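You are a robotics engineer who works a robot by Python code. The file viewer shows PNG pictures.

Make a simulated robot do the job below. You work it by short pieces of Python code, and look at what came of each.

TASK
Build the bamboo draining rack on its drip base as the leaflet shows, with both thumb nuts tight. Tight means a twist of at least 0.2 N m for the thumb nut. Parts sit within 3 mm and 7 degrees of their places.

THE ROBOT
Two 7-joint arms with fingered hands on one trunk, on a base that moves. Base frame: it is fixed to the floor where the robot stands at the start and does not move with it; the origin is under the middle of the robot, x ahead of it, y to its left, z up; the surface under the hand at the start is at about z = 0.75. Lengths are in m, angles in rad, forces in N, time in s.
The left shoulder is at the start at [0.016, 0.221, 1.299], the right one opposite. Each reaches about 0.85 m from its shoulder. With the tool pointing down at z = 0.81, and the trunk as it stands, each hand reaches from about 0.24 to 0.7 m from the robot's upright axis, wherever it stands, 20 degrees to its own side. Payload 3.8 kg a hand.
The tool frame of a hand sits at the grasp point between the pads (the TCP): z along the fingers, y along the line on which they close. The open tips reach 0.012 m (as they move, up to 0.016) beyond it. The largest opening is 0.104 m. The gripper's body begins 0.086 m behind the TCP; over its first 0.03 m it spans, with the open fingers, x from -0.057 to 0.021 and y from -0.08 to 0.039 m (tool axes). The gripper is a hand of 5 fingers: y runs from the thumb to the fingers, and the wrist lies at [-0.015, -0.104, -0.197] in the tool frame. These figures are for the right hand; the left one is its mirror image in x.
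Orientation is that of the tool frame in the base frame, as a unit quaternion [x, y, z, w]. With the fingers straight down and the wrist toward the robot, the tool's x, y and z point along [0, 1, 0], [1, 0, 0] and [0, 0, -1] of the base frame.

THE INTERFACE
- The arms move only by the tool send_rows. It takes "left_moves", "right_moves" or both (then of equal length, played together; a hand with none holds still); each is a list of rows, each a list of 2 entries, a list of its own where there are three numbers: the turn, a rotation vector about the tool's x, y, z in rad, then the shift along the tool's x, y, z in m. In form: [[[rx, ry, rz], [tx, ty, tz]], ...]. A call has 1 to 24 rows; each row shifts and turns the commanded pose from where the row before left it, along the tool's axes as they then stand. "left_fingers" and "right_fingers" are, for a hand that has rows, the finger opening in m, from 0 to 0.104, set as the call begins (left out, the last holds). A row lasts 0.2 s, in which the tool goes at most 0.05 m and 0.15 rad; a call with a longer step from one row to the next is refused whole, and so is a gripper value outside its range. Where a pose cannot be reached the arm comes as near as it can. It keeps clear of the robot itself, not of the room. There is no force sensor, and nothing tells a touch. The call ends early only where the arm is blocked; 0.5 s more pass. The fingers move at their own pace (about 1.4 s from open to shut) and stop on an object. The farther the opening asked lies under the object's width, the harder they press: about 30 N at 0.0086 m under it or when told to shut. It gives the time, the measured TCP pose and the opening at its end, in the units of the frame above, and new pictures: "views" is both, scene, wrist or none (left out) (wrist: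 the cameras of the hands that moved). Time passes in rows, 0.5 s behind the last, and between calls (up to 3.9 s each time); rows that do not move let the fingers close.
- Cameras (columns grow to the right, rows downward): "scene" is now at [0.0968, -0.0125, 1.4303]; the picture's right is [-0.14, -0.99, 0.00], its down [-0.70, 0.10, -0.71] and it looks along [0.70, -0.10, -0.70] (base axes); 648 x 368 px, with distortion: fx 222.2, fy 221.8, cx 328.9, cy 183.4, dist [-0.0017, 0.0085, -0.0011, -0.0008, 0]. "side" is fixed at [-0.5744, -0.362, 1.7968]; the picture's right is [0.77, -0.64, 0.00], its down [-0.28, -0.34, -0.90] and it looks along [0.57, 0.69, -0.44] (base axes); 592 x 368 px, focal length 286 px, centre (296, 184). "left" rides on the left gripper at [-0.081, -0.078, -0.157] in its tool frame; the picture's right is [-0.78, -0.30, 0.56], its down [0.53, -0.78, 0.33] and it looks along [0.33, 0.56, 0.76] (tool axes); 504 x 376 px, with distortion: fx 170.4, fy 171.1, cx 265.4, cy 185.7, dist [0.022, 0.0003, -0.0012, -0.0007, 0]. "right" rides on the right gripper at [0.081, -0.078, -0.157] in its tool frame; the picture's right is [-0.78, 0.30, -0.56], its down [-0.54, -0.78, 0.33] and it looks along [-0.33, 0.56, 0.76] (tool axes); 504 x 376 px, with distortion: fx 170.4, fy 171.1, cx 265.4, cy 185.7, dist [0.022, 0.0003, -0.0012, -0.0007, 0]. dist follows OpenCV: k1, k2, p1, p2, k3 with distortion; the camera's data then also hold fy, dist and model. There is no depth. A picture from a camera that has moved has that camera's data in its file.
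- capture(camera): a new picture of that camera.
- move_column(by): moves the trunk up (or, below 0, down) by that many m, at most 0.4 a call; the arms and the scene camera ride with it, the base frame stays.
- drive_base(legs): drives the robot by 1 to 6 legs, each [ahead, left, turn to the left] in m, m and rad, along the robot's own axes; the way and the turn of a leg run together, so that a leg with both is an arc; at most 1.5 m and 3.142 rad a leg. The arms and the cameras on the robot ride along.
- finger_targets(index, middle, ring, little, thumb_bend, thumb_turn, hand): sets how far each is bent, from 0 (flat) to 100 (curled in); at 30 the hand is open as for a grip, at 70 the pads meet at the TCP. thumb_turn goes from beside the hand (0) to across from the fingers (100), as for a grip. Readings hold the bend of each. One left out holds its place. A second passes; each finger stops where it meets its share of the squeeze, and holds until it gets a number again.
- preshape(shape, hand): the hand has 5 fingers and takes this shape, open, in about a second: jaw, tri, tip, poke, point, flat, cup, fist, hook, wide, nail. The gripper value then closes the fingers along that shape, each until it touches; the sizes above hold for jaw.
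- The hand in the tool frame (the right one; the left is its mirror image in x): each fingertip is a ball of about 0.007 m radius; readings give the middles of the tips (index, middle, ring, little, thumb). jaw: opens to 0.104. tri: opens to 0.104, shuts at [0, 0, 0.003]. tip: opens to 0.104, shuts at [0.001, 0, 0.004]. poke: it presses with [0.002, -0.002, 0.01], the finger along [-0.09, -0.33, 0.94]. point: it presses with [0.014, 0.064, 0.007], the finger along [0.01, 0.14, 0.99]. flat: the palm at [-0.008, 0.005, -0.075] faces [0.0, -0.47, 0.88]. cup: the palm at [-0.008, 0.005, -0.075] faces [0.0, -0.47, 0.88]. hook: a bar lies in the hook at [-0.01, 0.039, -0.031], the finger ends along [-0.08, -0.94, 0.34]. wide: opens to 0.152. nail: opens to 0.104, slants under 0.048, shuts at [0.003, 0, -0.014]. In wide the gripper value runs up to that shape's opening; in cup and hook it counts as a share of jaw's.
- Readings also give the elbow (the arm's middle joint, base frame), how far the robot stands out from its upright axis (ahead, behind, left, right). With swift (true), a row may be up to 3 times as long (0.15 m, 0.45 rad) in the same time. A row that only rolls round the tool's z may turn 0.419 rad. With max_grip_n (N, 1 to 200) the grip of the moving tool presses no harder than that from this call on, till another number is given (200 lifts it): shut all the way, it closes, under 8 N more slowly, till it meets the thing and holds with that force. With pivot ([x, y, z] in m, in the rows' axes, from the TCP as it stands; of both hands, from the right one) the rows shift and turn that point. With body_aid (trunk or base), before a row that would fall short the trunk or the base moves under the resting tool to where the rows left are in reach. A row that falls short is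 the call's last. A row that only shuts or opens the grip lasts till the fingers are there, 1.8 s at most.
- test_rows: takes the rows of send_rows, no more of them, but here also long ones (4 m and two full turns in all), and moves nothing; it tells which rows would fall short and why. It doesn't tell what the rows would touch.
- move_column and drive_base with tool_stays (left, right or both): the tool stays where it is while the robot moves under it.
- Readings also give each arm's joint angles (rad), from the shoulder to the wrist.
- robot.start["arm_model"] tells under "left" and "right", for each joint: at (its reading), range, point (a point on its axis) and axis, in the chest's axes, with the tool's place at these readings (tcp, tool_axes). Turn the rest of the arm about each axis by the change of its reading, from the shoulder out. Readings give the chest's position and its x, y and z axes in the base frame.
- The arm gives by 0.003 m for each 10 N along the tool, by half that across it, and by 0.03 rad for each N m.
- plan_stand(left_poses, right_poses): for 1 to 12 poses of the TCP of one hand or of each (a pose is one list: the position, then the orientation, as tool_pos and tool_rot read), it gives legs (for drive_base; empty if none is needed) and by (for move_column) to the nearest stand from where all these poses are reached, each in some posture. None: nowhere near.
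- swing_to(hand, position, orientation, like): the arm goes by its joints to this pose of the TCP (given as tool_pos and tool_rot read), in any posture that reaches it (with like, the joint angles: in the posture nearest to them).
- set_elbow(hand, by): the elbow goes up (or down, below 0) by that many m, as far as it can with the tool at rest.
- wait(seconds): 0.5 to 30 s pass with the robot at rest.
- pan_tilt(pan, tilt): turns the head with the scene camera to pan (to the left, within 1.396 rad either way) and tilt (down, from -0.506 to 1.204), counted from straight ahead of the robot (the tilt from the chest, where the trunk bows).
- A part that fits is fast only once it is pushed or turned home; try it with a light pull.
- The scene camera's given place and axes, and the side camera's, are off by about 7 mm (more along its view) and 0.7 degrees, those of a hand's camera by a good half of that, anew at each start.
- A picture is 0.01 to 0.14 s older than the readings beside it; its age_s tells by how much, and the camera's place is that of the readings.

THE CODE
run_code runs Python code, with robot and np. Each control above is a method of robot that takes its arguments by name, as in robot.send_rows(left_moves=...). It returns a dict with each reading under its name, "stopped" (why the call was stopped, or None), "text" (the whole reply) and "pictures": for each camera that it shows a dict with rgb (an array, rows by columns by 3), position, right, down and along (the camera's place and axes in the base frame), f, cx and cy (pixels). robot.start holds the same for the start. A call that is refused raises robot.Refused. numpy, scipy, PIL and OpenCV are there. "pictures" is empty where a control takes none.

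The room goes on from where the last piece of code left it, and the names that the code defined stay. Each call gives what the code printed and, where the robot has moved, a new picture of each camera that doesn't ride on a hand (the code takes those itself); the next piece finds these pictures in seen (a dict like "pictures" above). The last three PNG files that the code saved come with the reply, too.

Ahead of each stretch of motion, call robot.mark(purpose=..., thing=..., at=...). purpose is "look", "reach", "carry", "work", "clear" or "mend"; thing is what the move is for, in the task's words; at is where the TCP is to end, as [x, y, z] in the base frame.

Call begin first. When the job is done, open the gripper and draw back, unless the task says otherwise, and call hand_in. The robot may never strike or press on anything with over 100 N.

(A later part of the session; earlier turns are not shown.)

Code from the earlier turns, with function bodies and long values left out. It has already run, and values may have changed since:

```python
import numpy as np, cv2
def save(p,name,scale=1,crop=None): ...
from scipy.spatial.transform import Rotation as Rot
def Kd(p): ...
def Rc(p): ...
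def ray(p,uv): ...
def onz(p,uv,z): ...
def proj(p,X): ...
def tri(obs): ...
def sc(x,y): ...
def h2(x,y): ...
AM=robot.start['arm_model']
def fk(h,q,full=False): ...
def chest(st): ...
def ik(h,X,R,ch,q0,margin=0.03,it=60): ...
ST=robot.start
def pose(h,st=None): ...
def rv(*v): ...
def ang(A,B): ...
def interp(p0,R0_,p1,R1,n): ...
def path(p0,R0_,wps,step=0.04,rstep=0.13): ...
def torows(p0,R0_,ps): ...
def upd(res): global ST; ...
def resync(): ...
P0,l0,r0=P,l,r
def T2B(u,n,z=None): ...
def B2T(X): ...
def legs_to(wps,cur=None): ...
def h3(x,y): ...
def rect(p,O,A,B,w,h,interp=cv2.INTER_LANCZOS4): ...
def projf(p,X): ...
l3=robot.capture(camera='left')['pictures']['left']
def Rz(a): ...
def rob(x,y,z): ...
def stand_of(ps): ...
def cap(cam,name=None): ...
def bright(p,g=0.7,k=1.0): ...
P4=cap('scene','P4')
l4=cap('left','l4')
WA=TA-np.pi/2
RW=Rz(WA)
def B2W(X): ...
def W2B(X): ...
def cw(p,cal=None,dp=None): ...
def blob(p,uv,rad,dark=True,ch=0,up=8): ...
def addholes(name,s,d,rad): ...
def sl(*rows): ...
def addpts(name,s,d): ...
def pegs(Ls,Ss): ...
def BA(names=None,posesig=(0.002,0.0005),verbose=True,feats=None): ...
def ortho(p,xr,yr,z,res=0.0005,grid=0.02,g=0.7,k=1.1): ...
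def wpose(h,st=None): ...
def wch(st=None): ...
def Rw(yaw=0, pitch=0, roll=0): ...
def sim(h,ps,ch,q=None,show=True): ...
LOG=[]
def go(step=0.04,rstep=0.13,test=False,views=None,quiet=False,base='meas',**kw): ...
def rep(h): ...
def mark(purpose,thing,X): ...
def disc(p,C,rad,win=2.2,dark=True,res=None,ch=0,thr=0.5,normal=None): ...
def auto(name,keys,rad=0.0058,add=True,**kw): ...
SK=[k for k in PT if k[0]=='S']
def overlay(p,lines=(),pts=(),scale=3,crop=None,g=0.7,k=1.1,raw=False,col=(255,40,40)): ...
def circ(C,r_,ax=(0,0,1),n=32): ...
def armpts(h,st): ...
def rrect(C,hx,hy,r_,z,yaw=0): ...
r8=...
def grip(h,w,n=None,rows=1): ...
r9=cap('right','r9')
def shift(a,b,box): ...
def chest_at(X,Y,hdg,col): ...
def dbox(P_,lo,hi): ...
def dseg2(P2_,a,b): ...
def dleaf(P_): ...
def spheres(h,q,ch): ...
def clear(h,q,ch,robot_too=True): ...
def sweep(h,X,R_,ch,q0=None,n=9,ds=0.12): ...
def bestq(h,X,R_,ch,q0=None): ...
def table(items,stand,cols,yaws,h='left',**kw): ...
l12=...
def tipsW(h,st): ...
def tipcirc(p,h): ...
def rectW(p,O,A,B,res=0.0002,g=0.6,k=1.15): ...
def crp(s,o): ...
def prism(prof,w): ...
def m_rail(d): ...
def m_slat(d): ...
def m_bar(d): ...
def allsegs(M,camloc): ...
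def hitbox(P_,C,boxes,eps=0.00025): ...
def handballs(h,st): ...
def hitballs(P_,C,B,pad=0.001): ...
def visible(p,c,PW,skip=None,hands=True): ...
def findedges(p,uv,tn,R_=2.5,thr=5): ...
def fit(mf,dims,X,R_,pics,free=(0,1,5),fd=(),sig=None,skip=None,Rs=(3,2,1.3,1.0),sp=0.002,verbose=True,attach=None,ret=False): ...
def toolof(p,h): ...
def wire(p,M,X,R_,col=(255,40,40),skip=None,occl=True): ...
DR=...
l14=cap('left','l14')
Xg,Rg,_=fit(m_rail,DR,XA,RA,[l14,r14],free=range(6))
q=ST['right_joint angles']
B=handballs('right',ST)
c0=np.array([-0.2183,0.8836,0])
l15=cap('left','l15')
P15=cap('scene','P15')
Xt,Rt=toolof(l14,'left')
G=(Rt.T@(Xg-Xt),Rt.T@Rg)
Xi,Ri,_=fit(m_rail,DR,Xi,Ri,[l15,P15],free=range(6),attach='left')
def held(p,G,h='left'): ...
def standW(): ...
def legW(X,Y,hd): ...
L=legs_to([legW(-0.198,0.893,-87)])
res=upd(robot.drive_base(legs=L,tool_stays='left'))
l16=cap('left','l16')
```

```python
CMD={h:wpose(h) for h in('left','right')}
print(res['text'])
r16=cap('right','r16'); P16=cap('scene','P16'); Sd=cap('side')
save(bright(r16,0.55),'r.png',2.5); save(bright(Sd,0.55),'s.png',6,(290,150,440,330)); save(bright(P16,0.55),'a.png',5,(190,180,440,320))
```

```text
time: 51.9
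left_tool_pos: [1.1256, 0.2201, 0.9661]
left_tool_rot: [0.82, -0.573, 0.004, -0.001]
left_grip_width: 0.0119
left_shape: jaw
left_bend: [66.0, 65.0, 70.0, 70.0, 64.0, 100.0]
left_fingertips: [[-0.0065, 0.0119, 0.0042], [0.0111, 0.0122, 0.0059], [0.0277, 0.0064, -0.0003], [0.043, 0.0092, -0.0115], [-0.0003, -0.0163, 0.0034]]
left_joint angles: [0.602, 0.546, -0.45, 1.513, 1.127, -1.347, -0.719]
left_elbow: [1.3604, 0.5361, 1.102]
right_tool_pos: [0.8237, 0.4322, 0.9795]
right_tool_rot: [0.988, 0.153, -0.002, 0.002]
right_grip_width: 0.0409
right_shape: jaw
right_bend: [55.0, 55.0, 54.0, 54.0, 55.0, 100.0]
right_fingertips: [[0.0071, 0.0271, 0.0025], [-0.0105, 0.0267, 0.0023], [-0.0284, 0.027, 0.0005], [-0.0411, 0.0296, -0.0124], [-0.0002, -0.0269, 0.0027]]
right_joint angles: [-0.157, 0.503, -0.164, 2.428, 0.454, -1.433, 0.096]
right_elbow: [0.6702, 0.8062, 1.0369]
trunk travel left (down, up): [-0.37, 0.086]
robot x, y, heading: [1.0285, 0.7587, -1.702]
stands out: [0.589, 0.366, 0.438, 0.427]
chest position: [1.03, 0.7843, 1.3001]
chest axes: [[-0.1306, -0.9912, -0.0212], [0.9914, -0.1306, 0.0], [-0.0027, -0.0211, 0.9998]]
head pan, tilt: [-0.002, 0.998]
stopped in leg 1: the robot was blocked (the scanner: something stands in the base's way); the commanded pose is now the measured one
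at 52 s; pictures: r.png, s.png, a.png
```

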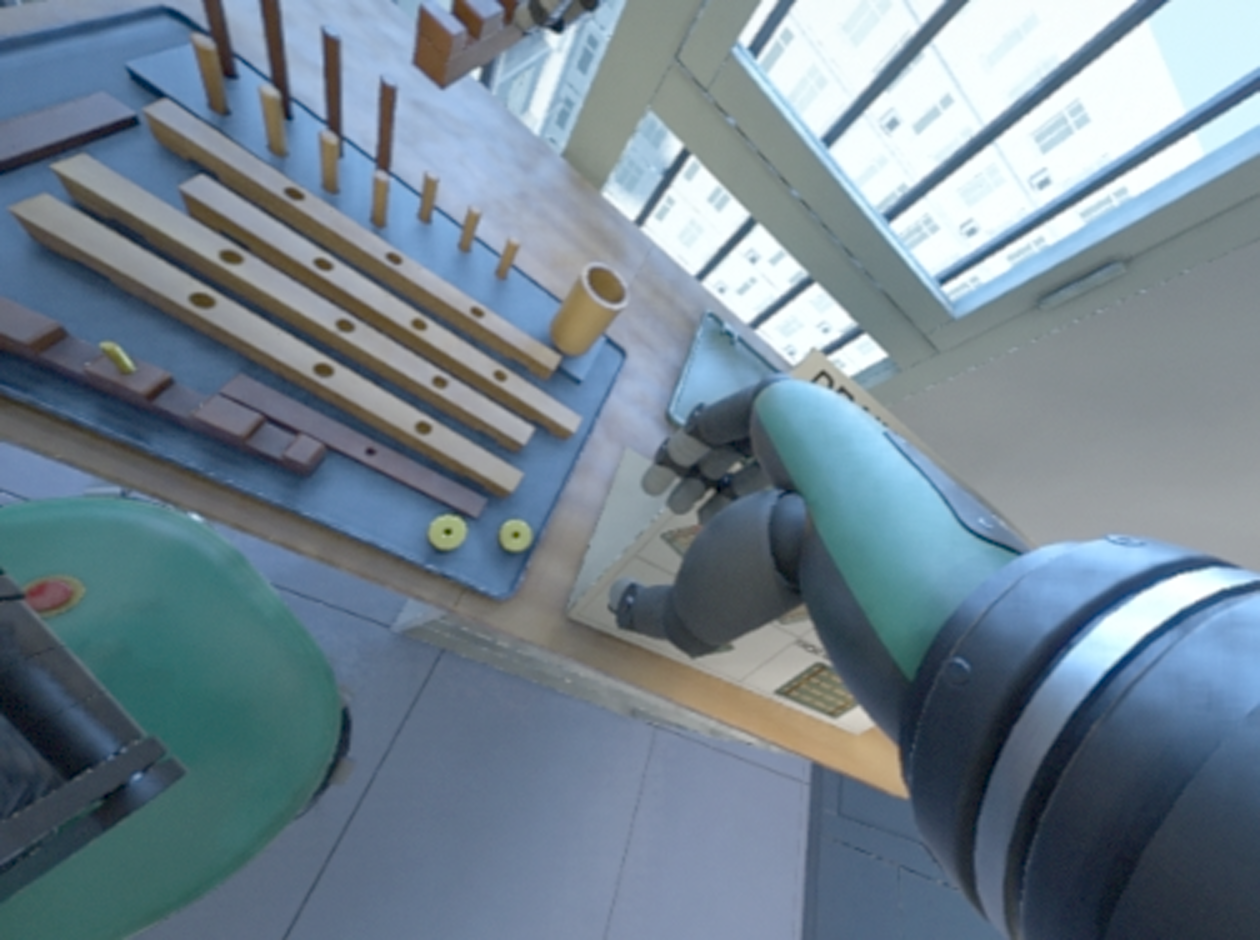

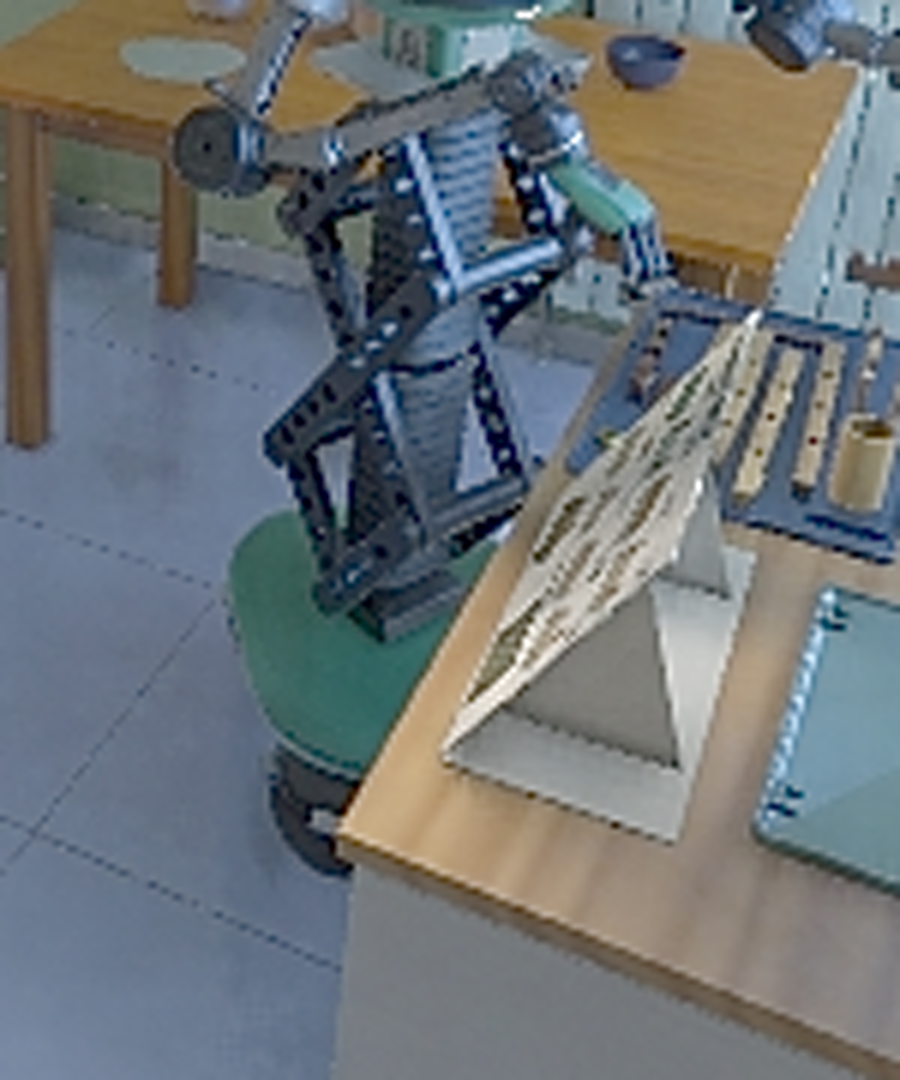

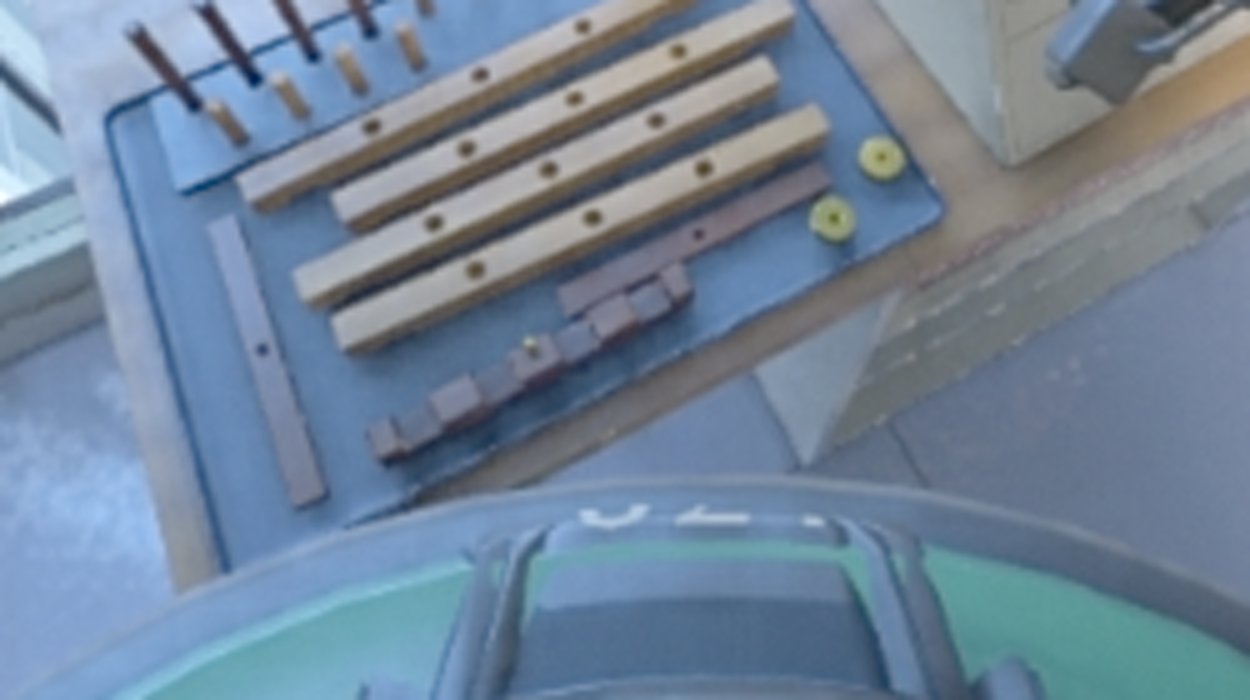

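```python
L=legs_to([legW(-0.25,0.897,-48),legW(-0.205,0.895,-88)]); print(L)
mark('carry','cross rail',[0.33,0.80,0.97])
res=upd(robot.drive_base(legs=L,tool_stays='left')); print({k:v for k,v in res.items() if k not in robot.start}); print(standW()); rep('left'); rep('right')
```

```text
[[-0.0337650638674451, -0.023141354950139123, -0.3679604928652749], [0.019097129739607793, 0.04181813694627946, -0.6981317007977319]]
{}
[ -0.2113   0.8935 -88.6823]
left at [0.3282 0.7988 0.9662] err mm [-2.7 -8.7  0.1] rot mrad [  1.  -2. -16.] grip 0.0119 elbow [0.088 1.111 1.128] q [-0.93  0.18  1.25  2.12  1.42 -1.29 -0.84]
right at [-0.3572  0.5396  0.9795] err mm [-387.8  -53.6    0. ] rot mrad [   -3.    -0. -1081.] grip 0.0409 elbow [-0.566  0.886  1.039] q [-0.16  0.5  -0.16  2.43  0.45 -1.43  0.1 ]
at 61 s; pictures: scene, side
```

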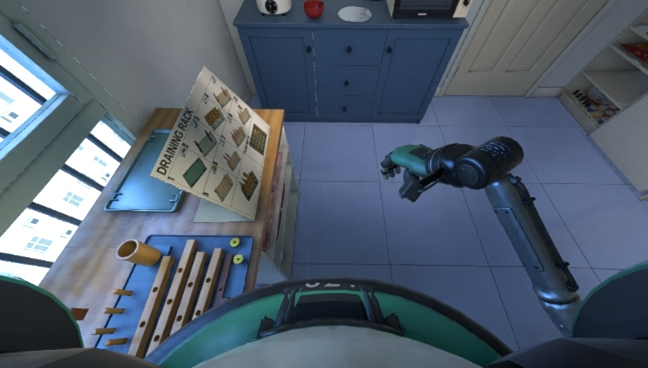

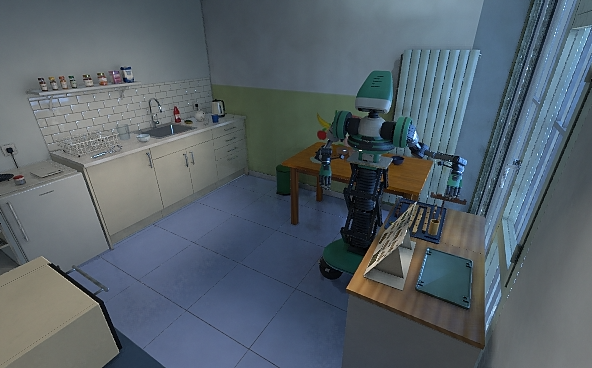

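```python
L=legs_to([legW(-0.163,0.883,-90)]); print(L)
mark('carry','cross rail',[0.375,0.78,0.966])
res=upd(robot.drive_base(legs=L)); print({k:v for k,v in res.items() if k not in robot.start}); print(standW())
res=upd(robot.pan_tilt(pan=1.0,tilt=0.85))
CMD={h:wpose(h) for h in('left','right')}; rep('left'); print(wch())
l17=cap('left','l17'); P17=cap('scene','P17'); r17=cap('right','r17')
auto('l17',SK,add=False); auto('P17',SK,add=False)
save(bright(P17),'a.png',2); save(bright(l17),'l.png',2); save(bright(r17),'r.png',2)
```

```text
[[0.011073978200919035, 0.04818197922154258, -0.02299877870289313]]
STOPPED stopped in leg 1: the robot was blocked (the scanner: something stands in the base's way); the commanded pose is now the measured one
{'stopped in leg 1': "the robot was blocked (the scanner: something stands in the base's way); the commanded pose is now the measured one"}
[ -0.1725   0.8847 -89.8855]
left at [0.3636 0.7798 0.9658] err mm [0. 0. 0.] rot mrad [0. 0. 0.] grip 0.0119 elbow [0.13  1.092 1.129] q [-0.93  0.18  1.25  2.12  1.42 -1.29 -0.84]
(array([-0.1702,  0.9098,  1.3004]), array([[ 0.0046,  1.    ,  0.0003],
       [-0.9998,  0.0046, -0.0207],
       [-0.0207, -0.0001,  0.9998]]))
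l17 S1a:[-0.5  0.3] a1.13 S1b:[-0.3  0.4] a1.10 S1c:[-0.4  0.3] a1.04 S2a:[-0.4  0.2] a1.09 S2b:[-0.3  0.3] a1.09 S2c:[-0.1  0.2] a1.04 S3b:[-0.   0.3] a1.14 S3c:[-0.1  0.2] a1.13 S4b:[-0.1  0.2] a1.14 S4c:[-0.7  0.2] a1.09
P17 S2c:[0.1 0.5] a0.84
at 67 s; pictures: scene, side, a.png, l.png, r.png
```

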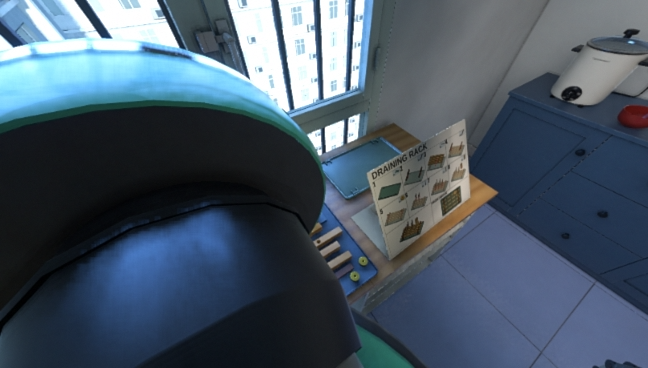

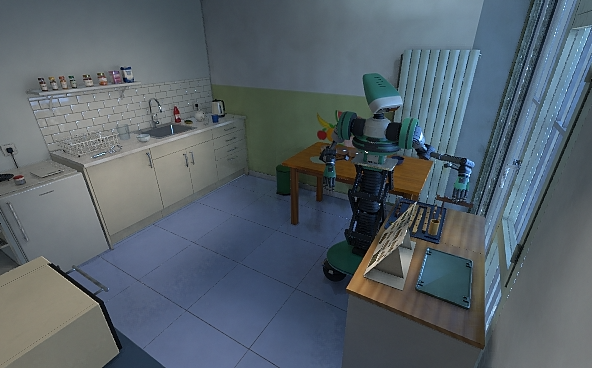

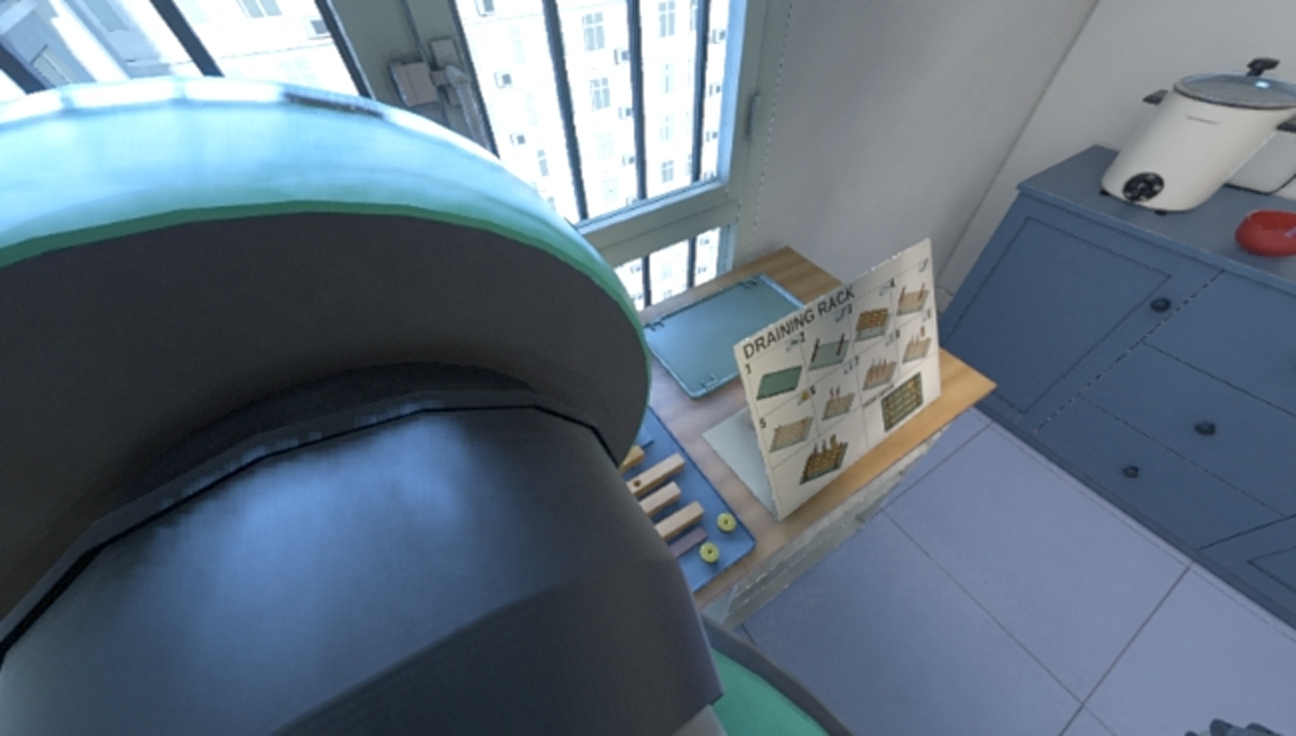

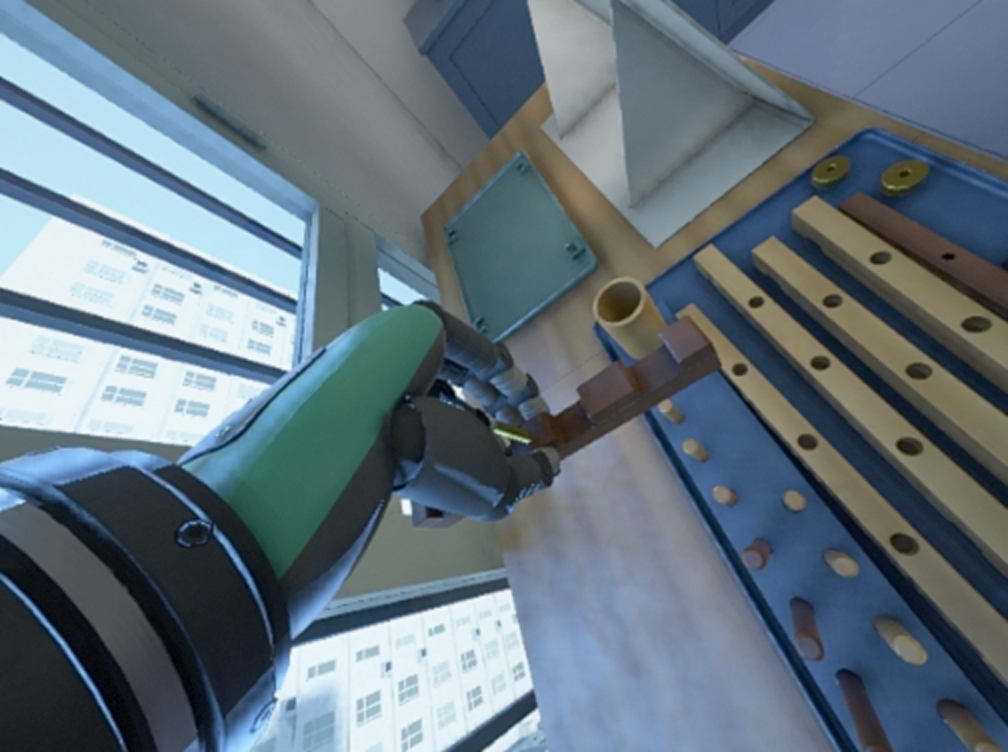

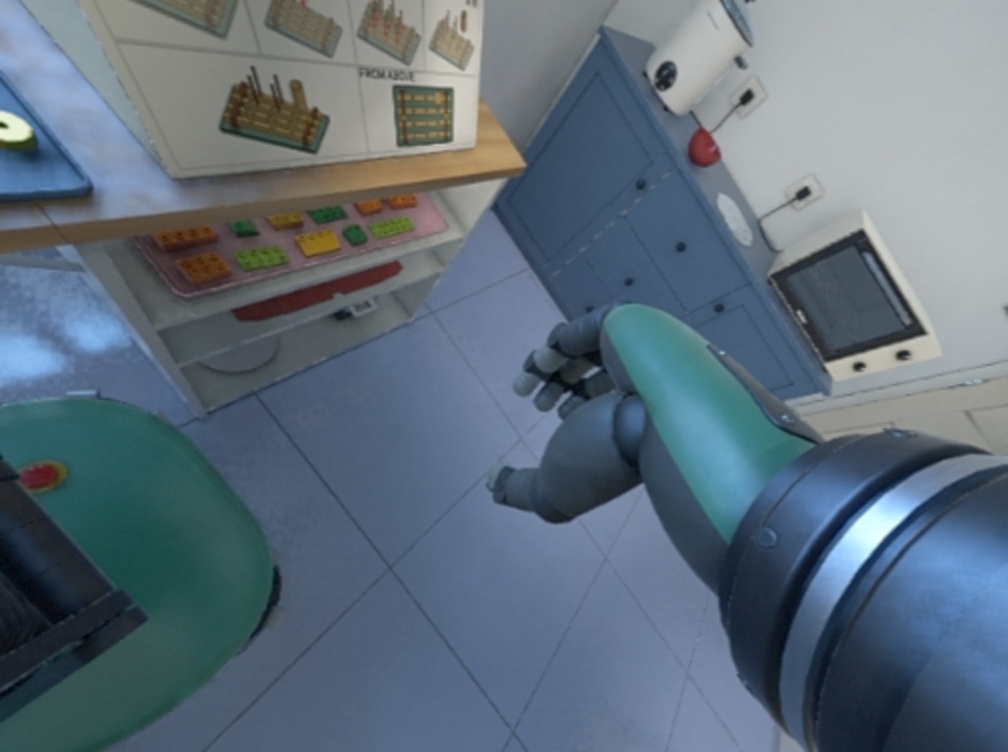

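```python
STAND=standW(); STAND[2]=np.degrees(np.arctan2(wch()[1][1,0],wch()[1][0,0])); STAND[:2]=wch()[0][:2]+0.021*wch()[1][:2,0]; print(STAND)
def simseq(seq,q=None,col=None,h='left',X0=None,verbose=True,ignore=()):
    """seq: list of (X,R) waypoints or floats (column moves with the tool staying)"""
    q=np.array(ST[h+'_joint angles']) if q is None else q; col=curcol() if col is None else col; cur=X0 or wpose(h); worst=(9,''); we=0
    for s in seq:
        if np.isscalar(s): steps=[(cur,chest_at(*STAND,c)) for c in np.linspace(col,s,8)[1:]]; col=s
        else: steps=[(p,chest_at(*STAND,col)) for p in path(*cur,[s],0.025,0.1)]; cur=(np.array(s[0],float),s[1])
        w=(9,'');e_=0
        for (X,R_),ch in steps:
            q,e=ik(h,X,R_,ch,q); e_=max(e_,e); w=min(w,clear(h,q,ch))
        if verbose: print(' ',s if np.isscalar(s) else np.round(s[0],3),'err %.4f'%e_,'clear %.3f %s'%w,'q',q.round(2),'elbow',(ch[1]@fk(h,q,True)[2][3]+ch[0]).round(3))
        worst=min(worst,w); we=max(we,e_)
    return q,worst,we
def curcol(): return 0.087-ST['trunk travel left (down, up)'][1]
simseq([([0.39,0.44,0.90],Rw(-90)),-0.22,([0.396,0.205,0.83],Rw(-90)),([0.396,0.205,0.782],Rw(-90))]);
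qs,e=sweep('left',np.array([0.396,0.205,0.782]),Rw(-90),chest_at(*STAND,-0.22))
for q in qs: print(q.round(2),clear('left',q,chest_at(*STAND,-0.22)))
```

```text
[ -0.1701   0.8888 -89.7381]
  [0.39 0.44 0.9 ] err 0.0000 clear 0.086 wrist-handle q [ 0.02  0.81  0.29  1.34  1.02 -1.01 -0.43] elbow [0.268 0.844 1.105]
  -0.22 err 0.0001 clear 0.019 elbow-longpegs q [ 0.    1.07  0.77  1.74  1.24 -1.47 -0.18] elbow [0.318 0.822 0.943]
  [0.396 0.205 0.83 ] err 0.0002 clear -0.008 elbow-leaflet q [ 1.51  0.72 -0.49  0.37  1.   -1.09 -0.58] elbow [0.234 0.587 1.025]
  [0.396 0.205 0.782] err 0.0020 clear -0.025 elbow-leaflet q [ 1.52  0.66 -0.47  0.19  1.02 -0.97 -0.7 ] elbow [0.22  0.577 1.025]
at 67 s; pictures: none, as the robot has not moved
```

```python
Sd=cap('side'); Sd2={**Sd,'position':B2W(Sd['position']),**{k:RW.T@Sd[k] for k in('right','down','along')}}
print(Sd2['position'])
c0=np.r_[STAND[:2],0]
L_=[(np.array([[s*0.132,y,z] for z in (0.4,1.1)])+c0,(255,255,0)) for s in(-1,1) for y in(-0.12,)]+[(np.array([[0.174,-0.15,z] for z in (0.4,1.1)])+c0,(255,0,0))]
L_+=[(np.array([[0.003,0,0.75],[0.003,1.07,0.75]]),(0,255,0))]
L_+=[(rrect(c0,0.15,0.15,0.01,1.0),(0,255,255))]
save(overlay(Sd2,L_,[],7,(310,100,440,280),0.5,raw=True),'s.png')
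save(bright(robot.start['pictures']['side'],0.6),'b.png',5,(280,230,440,368))
```

```text
[ 0.3153 -0.9893  1.7968]
at 67 s; pictures: s.png, b.png
```

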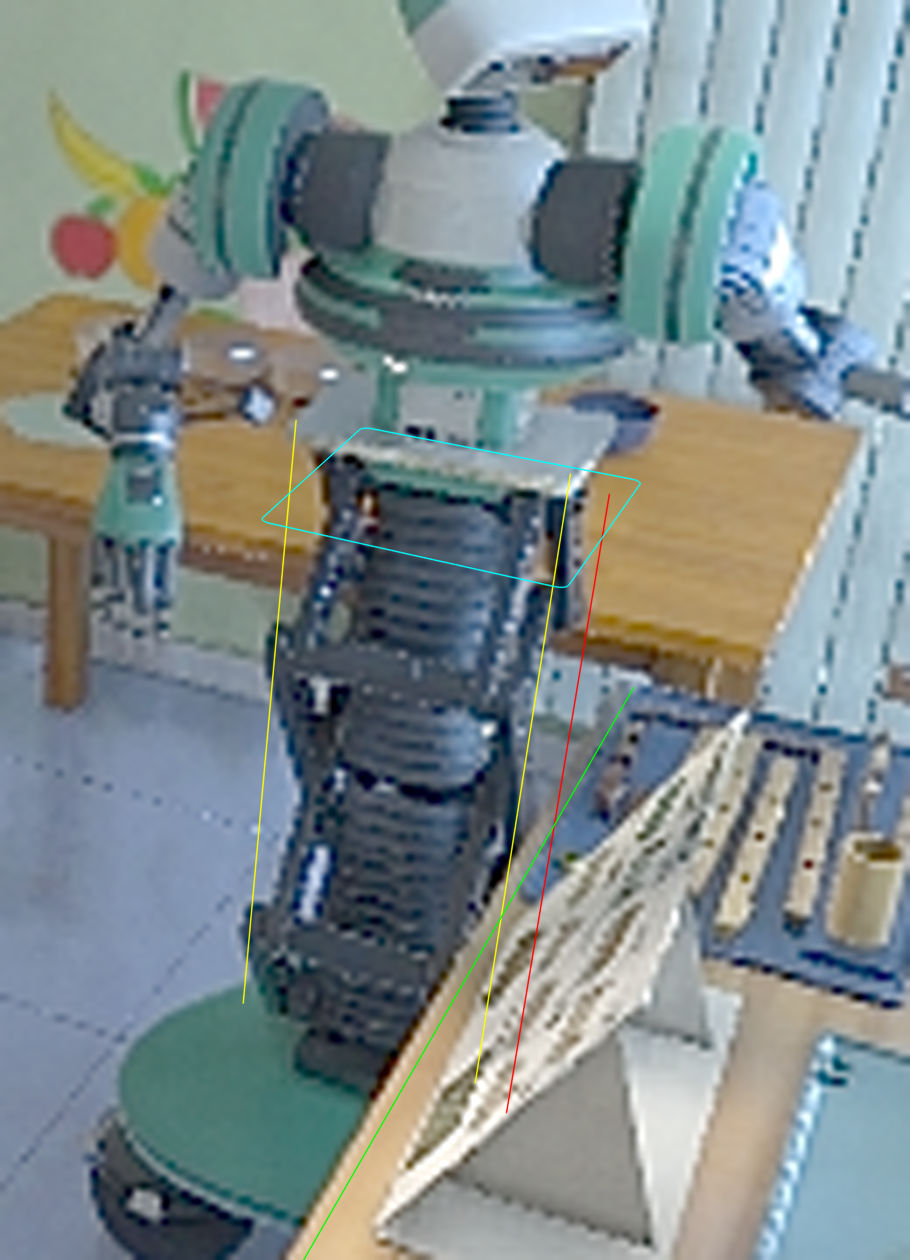

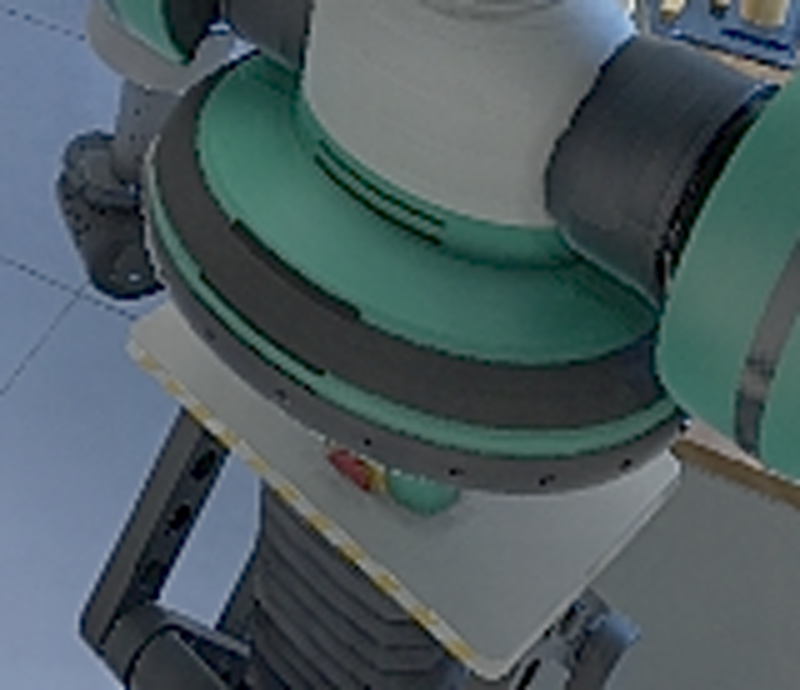

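```python
TRK=[(0.087,-0.021,0.022),(0,-0.021,0.022),(-0.18,0.0258,0.187),(-0.30,0.057,0.30)]
def lift_elbow(h,q,by,ch):
    X,R_=fk(h,q); X=ch[1]@X+ch[0]; R_=ch[1]@R_; ez=lambda q:(ch[1]@fk(h,q,True)[2][3]+ch[0])[2]; z0=ez(q); rg=np.array(AM[h]['range'])
    for k in range(200):
        x,r_,pts,axs=fk(h,q,True); J=np.vstack([np.cross(axs,x-pts).T,axs.T]); nv=np.linalg.svd(J)[2][-1]
        g=(ez(q+1e-3*nv)-ez(q))/1e-3
        if abs(g)<0.005 or (ez(q)-z0)*np.sign(by)>=abs(by): break
        qn=q+0.03*nv*np.sign(g*by)
        if ((qn<rg[:,0]+.02)|(qn>rg[:,1]-.02)).any(): break
        q,_=ik(h,X,R_,ch,qn,it=10)
    return q
for up in (0,0.04,0.08):
    print('up',up)
    q,_,_=simseq([([0.39,0.33,0.94],Rw(-90))]); q=lift_elbow('left',q,up,chest_at(*STAND,0))
    simseq([-0.28,([0.396,0.205,0.84],Rw(-90)),([0.396,0.205,0.782],Rw(-90))],q=q,col=0,X0=(np.array([0.39,0.33,0.94]),Rw(-90)))
```

```text
up 0
  [0.39 0.33 0.94] err 0.0001 clear 0.089 wrist-handle q [ 0.63  0.79 -0.1   0.89  0.97 -1.02 -0.48] elbow [0.258 0.729 1.147]
  -0.28 err 0.0002 clear 0.009 elbow-cup q [ 1.15  1.11 -0.05  1.32  1.09 -1.64 -0.2 ] elbow [0.313 0.682 0.94 ]
  [0.396 0.205 0.84 ] err 0.0001 clear 0.005 elbow-cup q [ 1.54  0.77 -0.32  0.62  0.85 -1.3  -0.48] elbow [0.249 0.586 0.962]
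  [0.396 0.205 0.782] err 0.0000 clear 0.027 elbow-cup q [ 1.41  0.76 -0.29  0.62  0.88 -1.2  -0.5 ] elbow [0.248 0.592 0.935]
up 0.04
  [0.39 0.33 0.94] err 0.0001 clear 0.089 wrist-handle q [ 0.63  0.79 -0.1   0.89  0.97 -1.02 -0.48] elbow [0.258 0.729 1.147]
  -0.28 err 0.0002 clear 0.047 elbow-cup q [ 1.28  1.31 -0.42  1.32  1.35 -1.47 -0.14] elbow [0.331 0.713 0.978]
  [0.396 0.205 0.84 ] err 0.0001 clear 0.026 elbow-cup q [ 1.59  0.84 -0.58  0.62  1.07 -1.24 -0.43] elbow [0.259 0.594 0.972]
  [0.396 0.205 0.782] err 0.0000 clear 0.026 elbow-cup q [ 1.46  0.84 -0.56  0.62  1.11 -1.14 -0.45] elbow [0.259 0.6   0.946]
up 0.08
  [0.39 0.33 0.94] err 0.0001 clear 0.089 wrist-handle q [ 0.63  0.79 -0.1   0.89  0.97 -1.02 -0.48] elbow [0.258 0.729 1.147]
  -0.28 err 0.0001 clear 0.079 elbow-cup q [ 1.67  1.41 -0.95  1.32  1.51 -1.35 -0.12] elbow [0.336 0.729 1.007]
  [0.396 0.205 0.84 ] err 0.0001 clear 0.042 elbow-leaflet q [ 1.71  0.92 -1.01  0.62  1.39 -1.15 -0.4 ] elbow [0.269 0.603 0.99 ]
  [0.396 0.205 0.782] err 0.0000 clear 0.036 elbow-cup q [ 1.59  0.92 -1.    0.62  1.44 -1.04 -0.42] elbow [0.27  0.607 0.966]
at 67 s; pictures: none, as the robot has not moved
```

```python
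def toolW(h,q,ch):
    X,R_=fk(h,q); return ch[1]@X+ch[0],ch[1]@R_
def checkswing(q1,h='left',q0=None,ch=None,n=12,pts=None,verbose=True):
    q0=np.array(ST[h+'_joint angles']) if q0 is None else q0; ch=ch or wch(); w=(9,''); tr=[]
    for t in np.linspace(0,1,n+1):
        q=q0+(q1-q0)*t; w=min(w,clear(h,q,ch)); X,R_=toolW(h,q,ch); tr.append(np.r_[X,np.degrees(np.arccos(-R_[2,2])),np.degrees(np.arctan2(R_[1,1],R_[0,1]))])
    if verbose: print('swing clear %.3f %s'%w); print(np.array(tr)[::2].round(3))
    return w,np.array(tr)
def swing(X,R_,q,h='left'):
    res=upd(robot.swing_to(hand=h,position=W2B(X).tolist(),orientation=Rot.from_matrix(RW@R_).as_quat().tolist(),like=[float(v) for v in q])); LOG.append(res['text'])
    extra={k:v for k,v in res.items() if k not in robot.start and 'allow a turn' not in k}
    if extra: print('NOTE',extra)
    CMD[h]=(np.array(X,float),R_); rep(h); return res
Xs=np.array([0.39,0.33,0.94])
q,_,_=simseq([(Xs,Rw(-90))],verbose=False); q=lift_elbow('left',q,0.09,wch()); print(q.round(2))
w,tr=checkswing(q)
if w[0]>0.04 and tr[:,0].max()<0.46 and tr[:,0].min()>0.33:
    mark('carry','cross rail',Xs); swing(Xs,Rw(-90),q)
    l18=cap('left','l18'); save(bright(l18),'l.png',2)
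```

```text
[ 1.14  1.11 -1.41  0.89  1.81 -0.64 -0.39]
code43:7: RuntimeWarning: invalid value encountered in arccos
  q=q0+(q1-q0)*t; w=min(w,clear(h,q,ch)); X,R_=toolW(h,q,ch); tr.append(np.r_[X,np.degrees(np.arccos(-R_[2,2])),np.degrees(np.arctan2(R_[1,1],R_[0,1]))])
swing clear -0.040 wrist-leaflet
[[   0.365    0.781    0.967    0.265  -91.202]
 [   0.262    0.604    0.918   23.192  -97.869]
 [   0.147    0.476    0.919   34.878 -105.972]
 [   0.073    0.404    0.918   34.834 -113.822]
 [   0.086    0.36     0.902   26.381 -115.639]
 [   0.2      0.327    0.899   13.686 -107.363]
 [   0.39     0.33     0.94       nan  -89.989]]
at 67 s; pictures: none, as the robot has not moved
```

```python
a=dict(left=[(Xs,Rw(-90))])
if go(test=True,**a):
    mark('carry','cross rail',Xs); go(**a); l18=cap('left','l18')
    qt=lift_elbow('left',np.array(ST['left_joint angles']),1.235-B2W(ST['left_elbow'])[2],wch()); print(qt.round(2))
    res=upd(robot.set_elbow(hand='left',by=float(1.235-B2W(ST['left_elbow'])[2]))); rep('left'); print({k:v for k,v in res.items() if k not in robot.start})
    simseq([-0.28,([0.396,0.205,0.84],Rw(-90)),([0.396,0.205,0.782],Rw(-90))])
    save(bright(l18),'l.png',2)
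```

```text
TEST 12 rows: ['every row is in reach']
left at [0.3912 0.3271 0.9427] err mm [ 1.2 -2.9  2.7] rot mrad [-0. -3.  4.] grip 0.0118 elbow [0.252 0.723 1.141] q [ 0.64  0.75 -0.02  0.89  0.9  -1.05 -0.5 ]
[ 1.15  1.11 -1.41  0.89  1.81 -0.65 -0.39]
left at [0.3914 0.3273 0.9428] err mm [ 1.4 -2.7  2.8] rot mrad [-2. -1.  7.] grip 0.0118 elbow [0.3   0.732 1.233] q [ 1.09  1.11 -1.3   0.89  1.74 -0.67 -0.38]
{}
  -0.28 err 0.0002 clear 0.080 elbow-cup q [ 1.73  1.4  -1.    1.31  1.51 -1.35 -0.12] elbow [0.336 0.726 1.009]
  [0.396 0.205 0.84 ] err 0.0001 clear 0.043 elbow-leaflet q [ 1.73  0.92 -1.06  0.62  1.43 -1.14 -0.4 ] elbow [0.27  0.604 0.993]
  [0.396 0.205 0.782] err 0.0000 clear 0.038 elbow-cup q [ 1.61  0.93 -1.05  0.62  1.47 -1.03 -0.42] elbow [0.27  0.607 0.969]
at 72 s; pictures: scene, side, l.png
```

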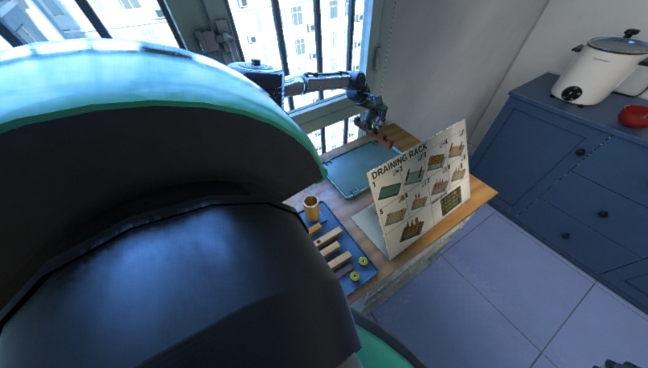

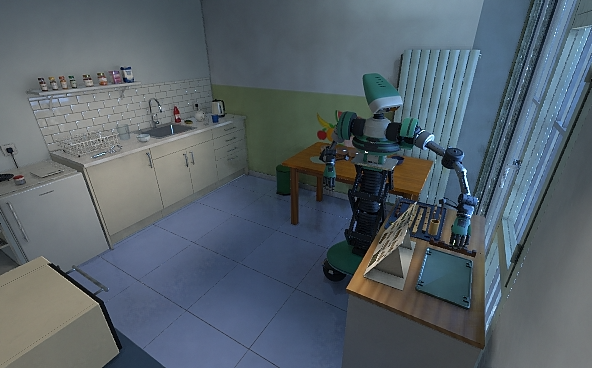

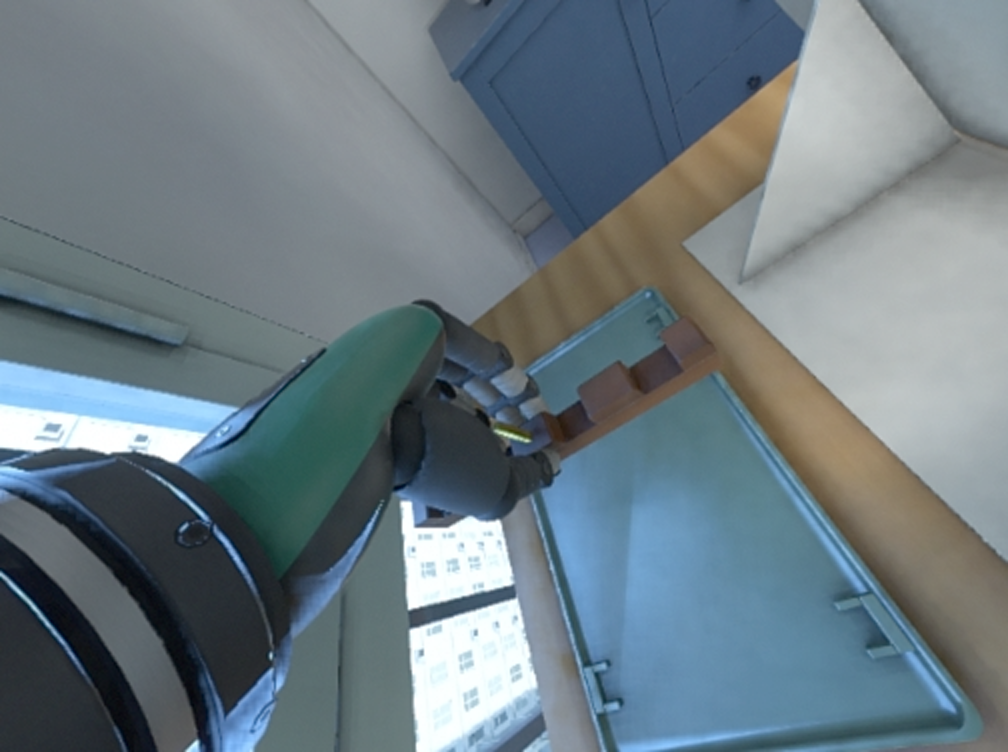

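```python
mark('carry','cross rail',Xs)
res=upd(robot.move_column(by=-0.28,tool_stays='left')); print({k:v for k,v in res.items() if k not in robot.start}); rep('left'); c,R_=wch(); print(c,np.arcsin(-R_[2,0]),curcol())
res=upd(robot.pan_tilt(pan=0.45,tilt=0.35))
l19=cap('left','l19'); P19=cap('scene','P19')
def boxsegs(lo,hi,bottom=True):
    pr=[(lo[0],lo[2]),(lo[0],hi[2]),(hi[0],hi[2]),(hi[0],lo[2])]; S_=prism(pr,hi[1]-lo[1]); S_[...,1]+=(hi[1]+lo[1])/2; return S_
def m_base(d):
    sp,wi,t,Li,wl,hs,bl=d; S_=[];bx=[]
    for sy in(-1,1):
        for sx in(-1,1):
            pl=[(Li/2+bl,-wi/2-t),(Li/2-wl,-wi/2-t),(Li/2-wl,-wi/2),(Li/2,-wi/2),(Li/2,wi/2),(Li/2-wl,wi/2),(Li/2-wl,wi/2+t),(Li/2+bl,wi/2+t)]
            pl=[(sx*x,y+sy*sp/2) for x,y in pl]
            for i in range(7): S_+=[[[*pl[i],z],[*pl[i+1],z]] for z in(0,hs)]
            for i in range(1,7): S_.append([[*pl[i],0],[*pl[i],hs]])
            for (x0,y0),(x1,y1) in ((pl[0],pl[2]),(pl[5],pl[7]),(pl[3],pl[7])): bx.append(((min(x0,x1),min(y0,y1),0),(max(x0,x1),max(y0,y1),hs)))
    for s in(-1,1):
        bx.append(((min(s*0.108,s*0.113),-0.178,-0.005),(max(s*0.108,s*0.113),0.178,0.009))); bx.append(((-0.113,min(s*0.173,s*0.178),-0.005),(0.113,max(s*0.173,s*0.178),0.009)))
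    return dict(segs=np.array(S_),boxes=bx,cyl=[])
DBa=np.array([0.26,0.0195,0.004,0.196,0.013,0.008,0.008]); Xba=np.array([0.399,0.333,0.756]); Rba=np.eye(3)
def zoom(p,X,L_,half=0.03,size=400,g=0.6,k=1.1):
    c=cw(p); u=projf(c,[X])[0]; s=np.linalg.norm(projf(c,[np.array(X)+half*c['right']])[0]-u); s=max(6,int(round(s))); sc_=size/(2*s)
    x0=int(np.clip(u[0]-s,0,p['rgb'].shape[1]-2*s)); y0=int(np.clip(u[1]-s,0,p['rgb'].shape[0]-2*s))
    return cv2.resize(overlay(p,L_,[],sc_,(x0,y0,x0+2*s,y0+2*s),g,k),(size,size))
def tile(ims,n=3):
    ims=list(ims)+[np.zeros_like(ims[0])]*(-len(ims)%n); return np.vstack([np.hstack(ims[i:i+n]) for i in range(0,len(ims),n)])
def seatviews(lst): return tile([zoom(p,Xba+Rba@[sx*0.095,sy*0.13,0.005],wire(p,m_base(DBa),Xba,Rba),0.025) for p,sx,sy in lst])
save(seatviews([(r9,1,1),(r8,1,1),(l19,-1,1),(l19,1,1),(l17,-1,1),(r0,-1,-1),(r0,1,-1),(l19,-1,-1),(r9,1,-1)]),'a.png'); save(bright(P19),'b.png',2)
```

```text
{'the right hand was carried 0.017 m aside': ''}
left at [0.3905 0.3278 0.9426] err mm [ 0.5 -2.2  2.6] rot mrad [-2. -1.  4.] grip 0.0117 elbow [0.339 0.724 1.004] q [ 1.83  1.46 -1.02  1.37  1.53 -1.38 -0.11]
[-0.1699  0.8169  1.0045] 0.3457474610996126 -0.278
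at 78 s; pictures: scene, side, a.png, b.png
```

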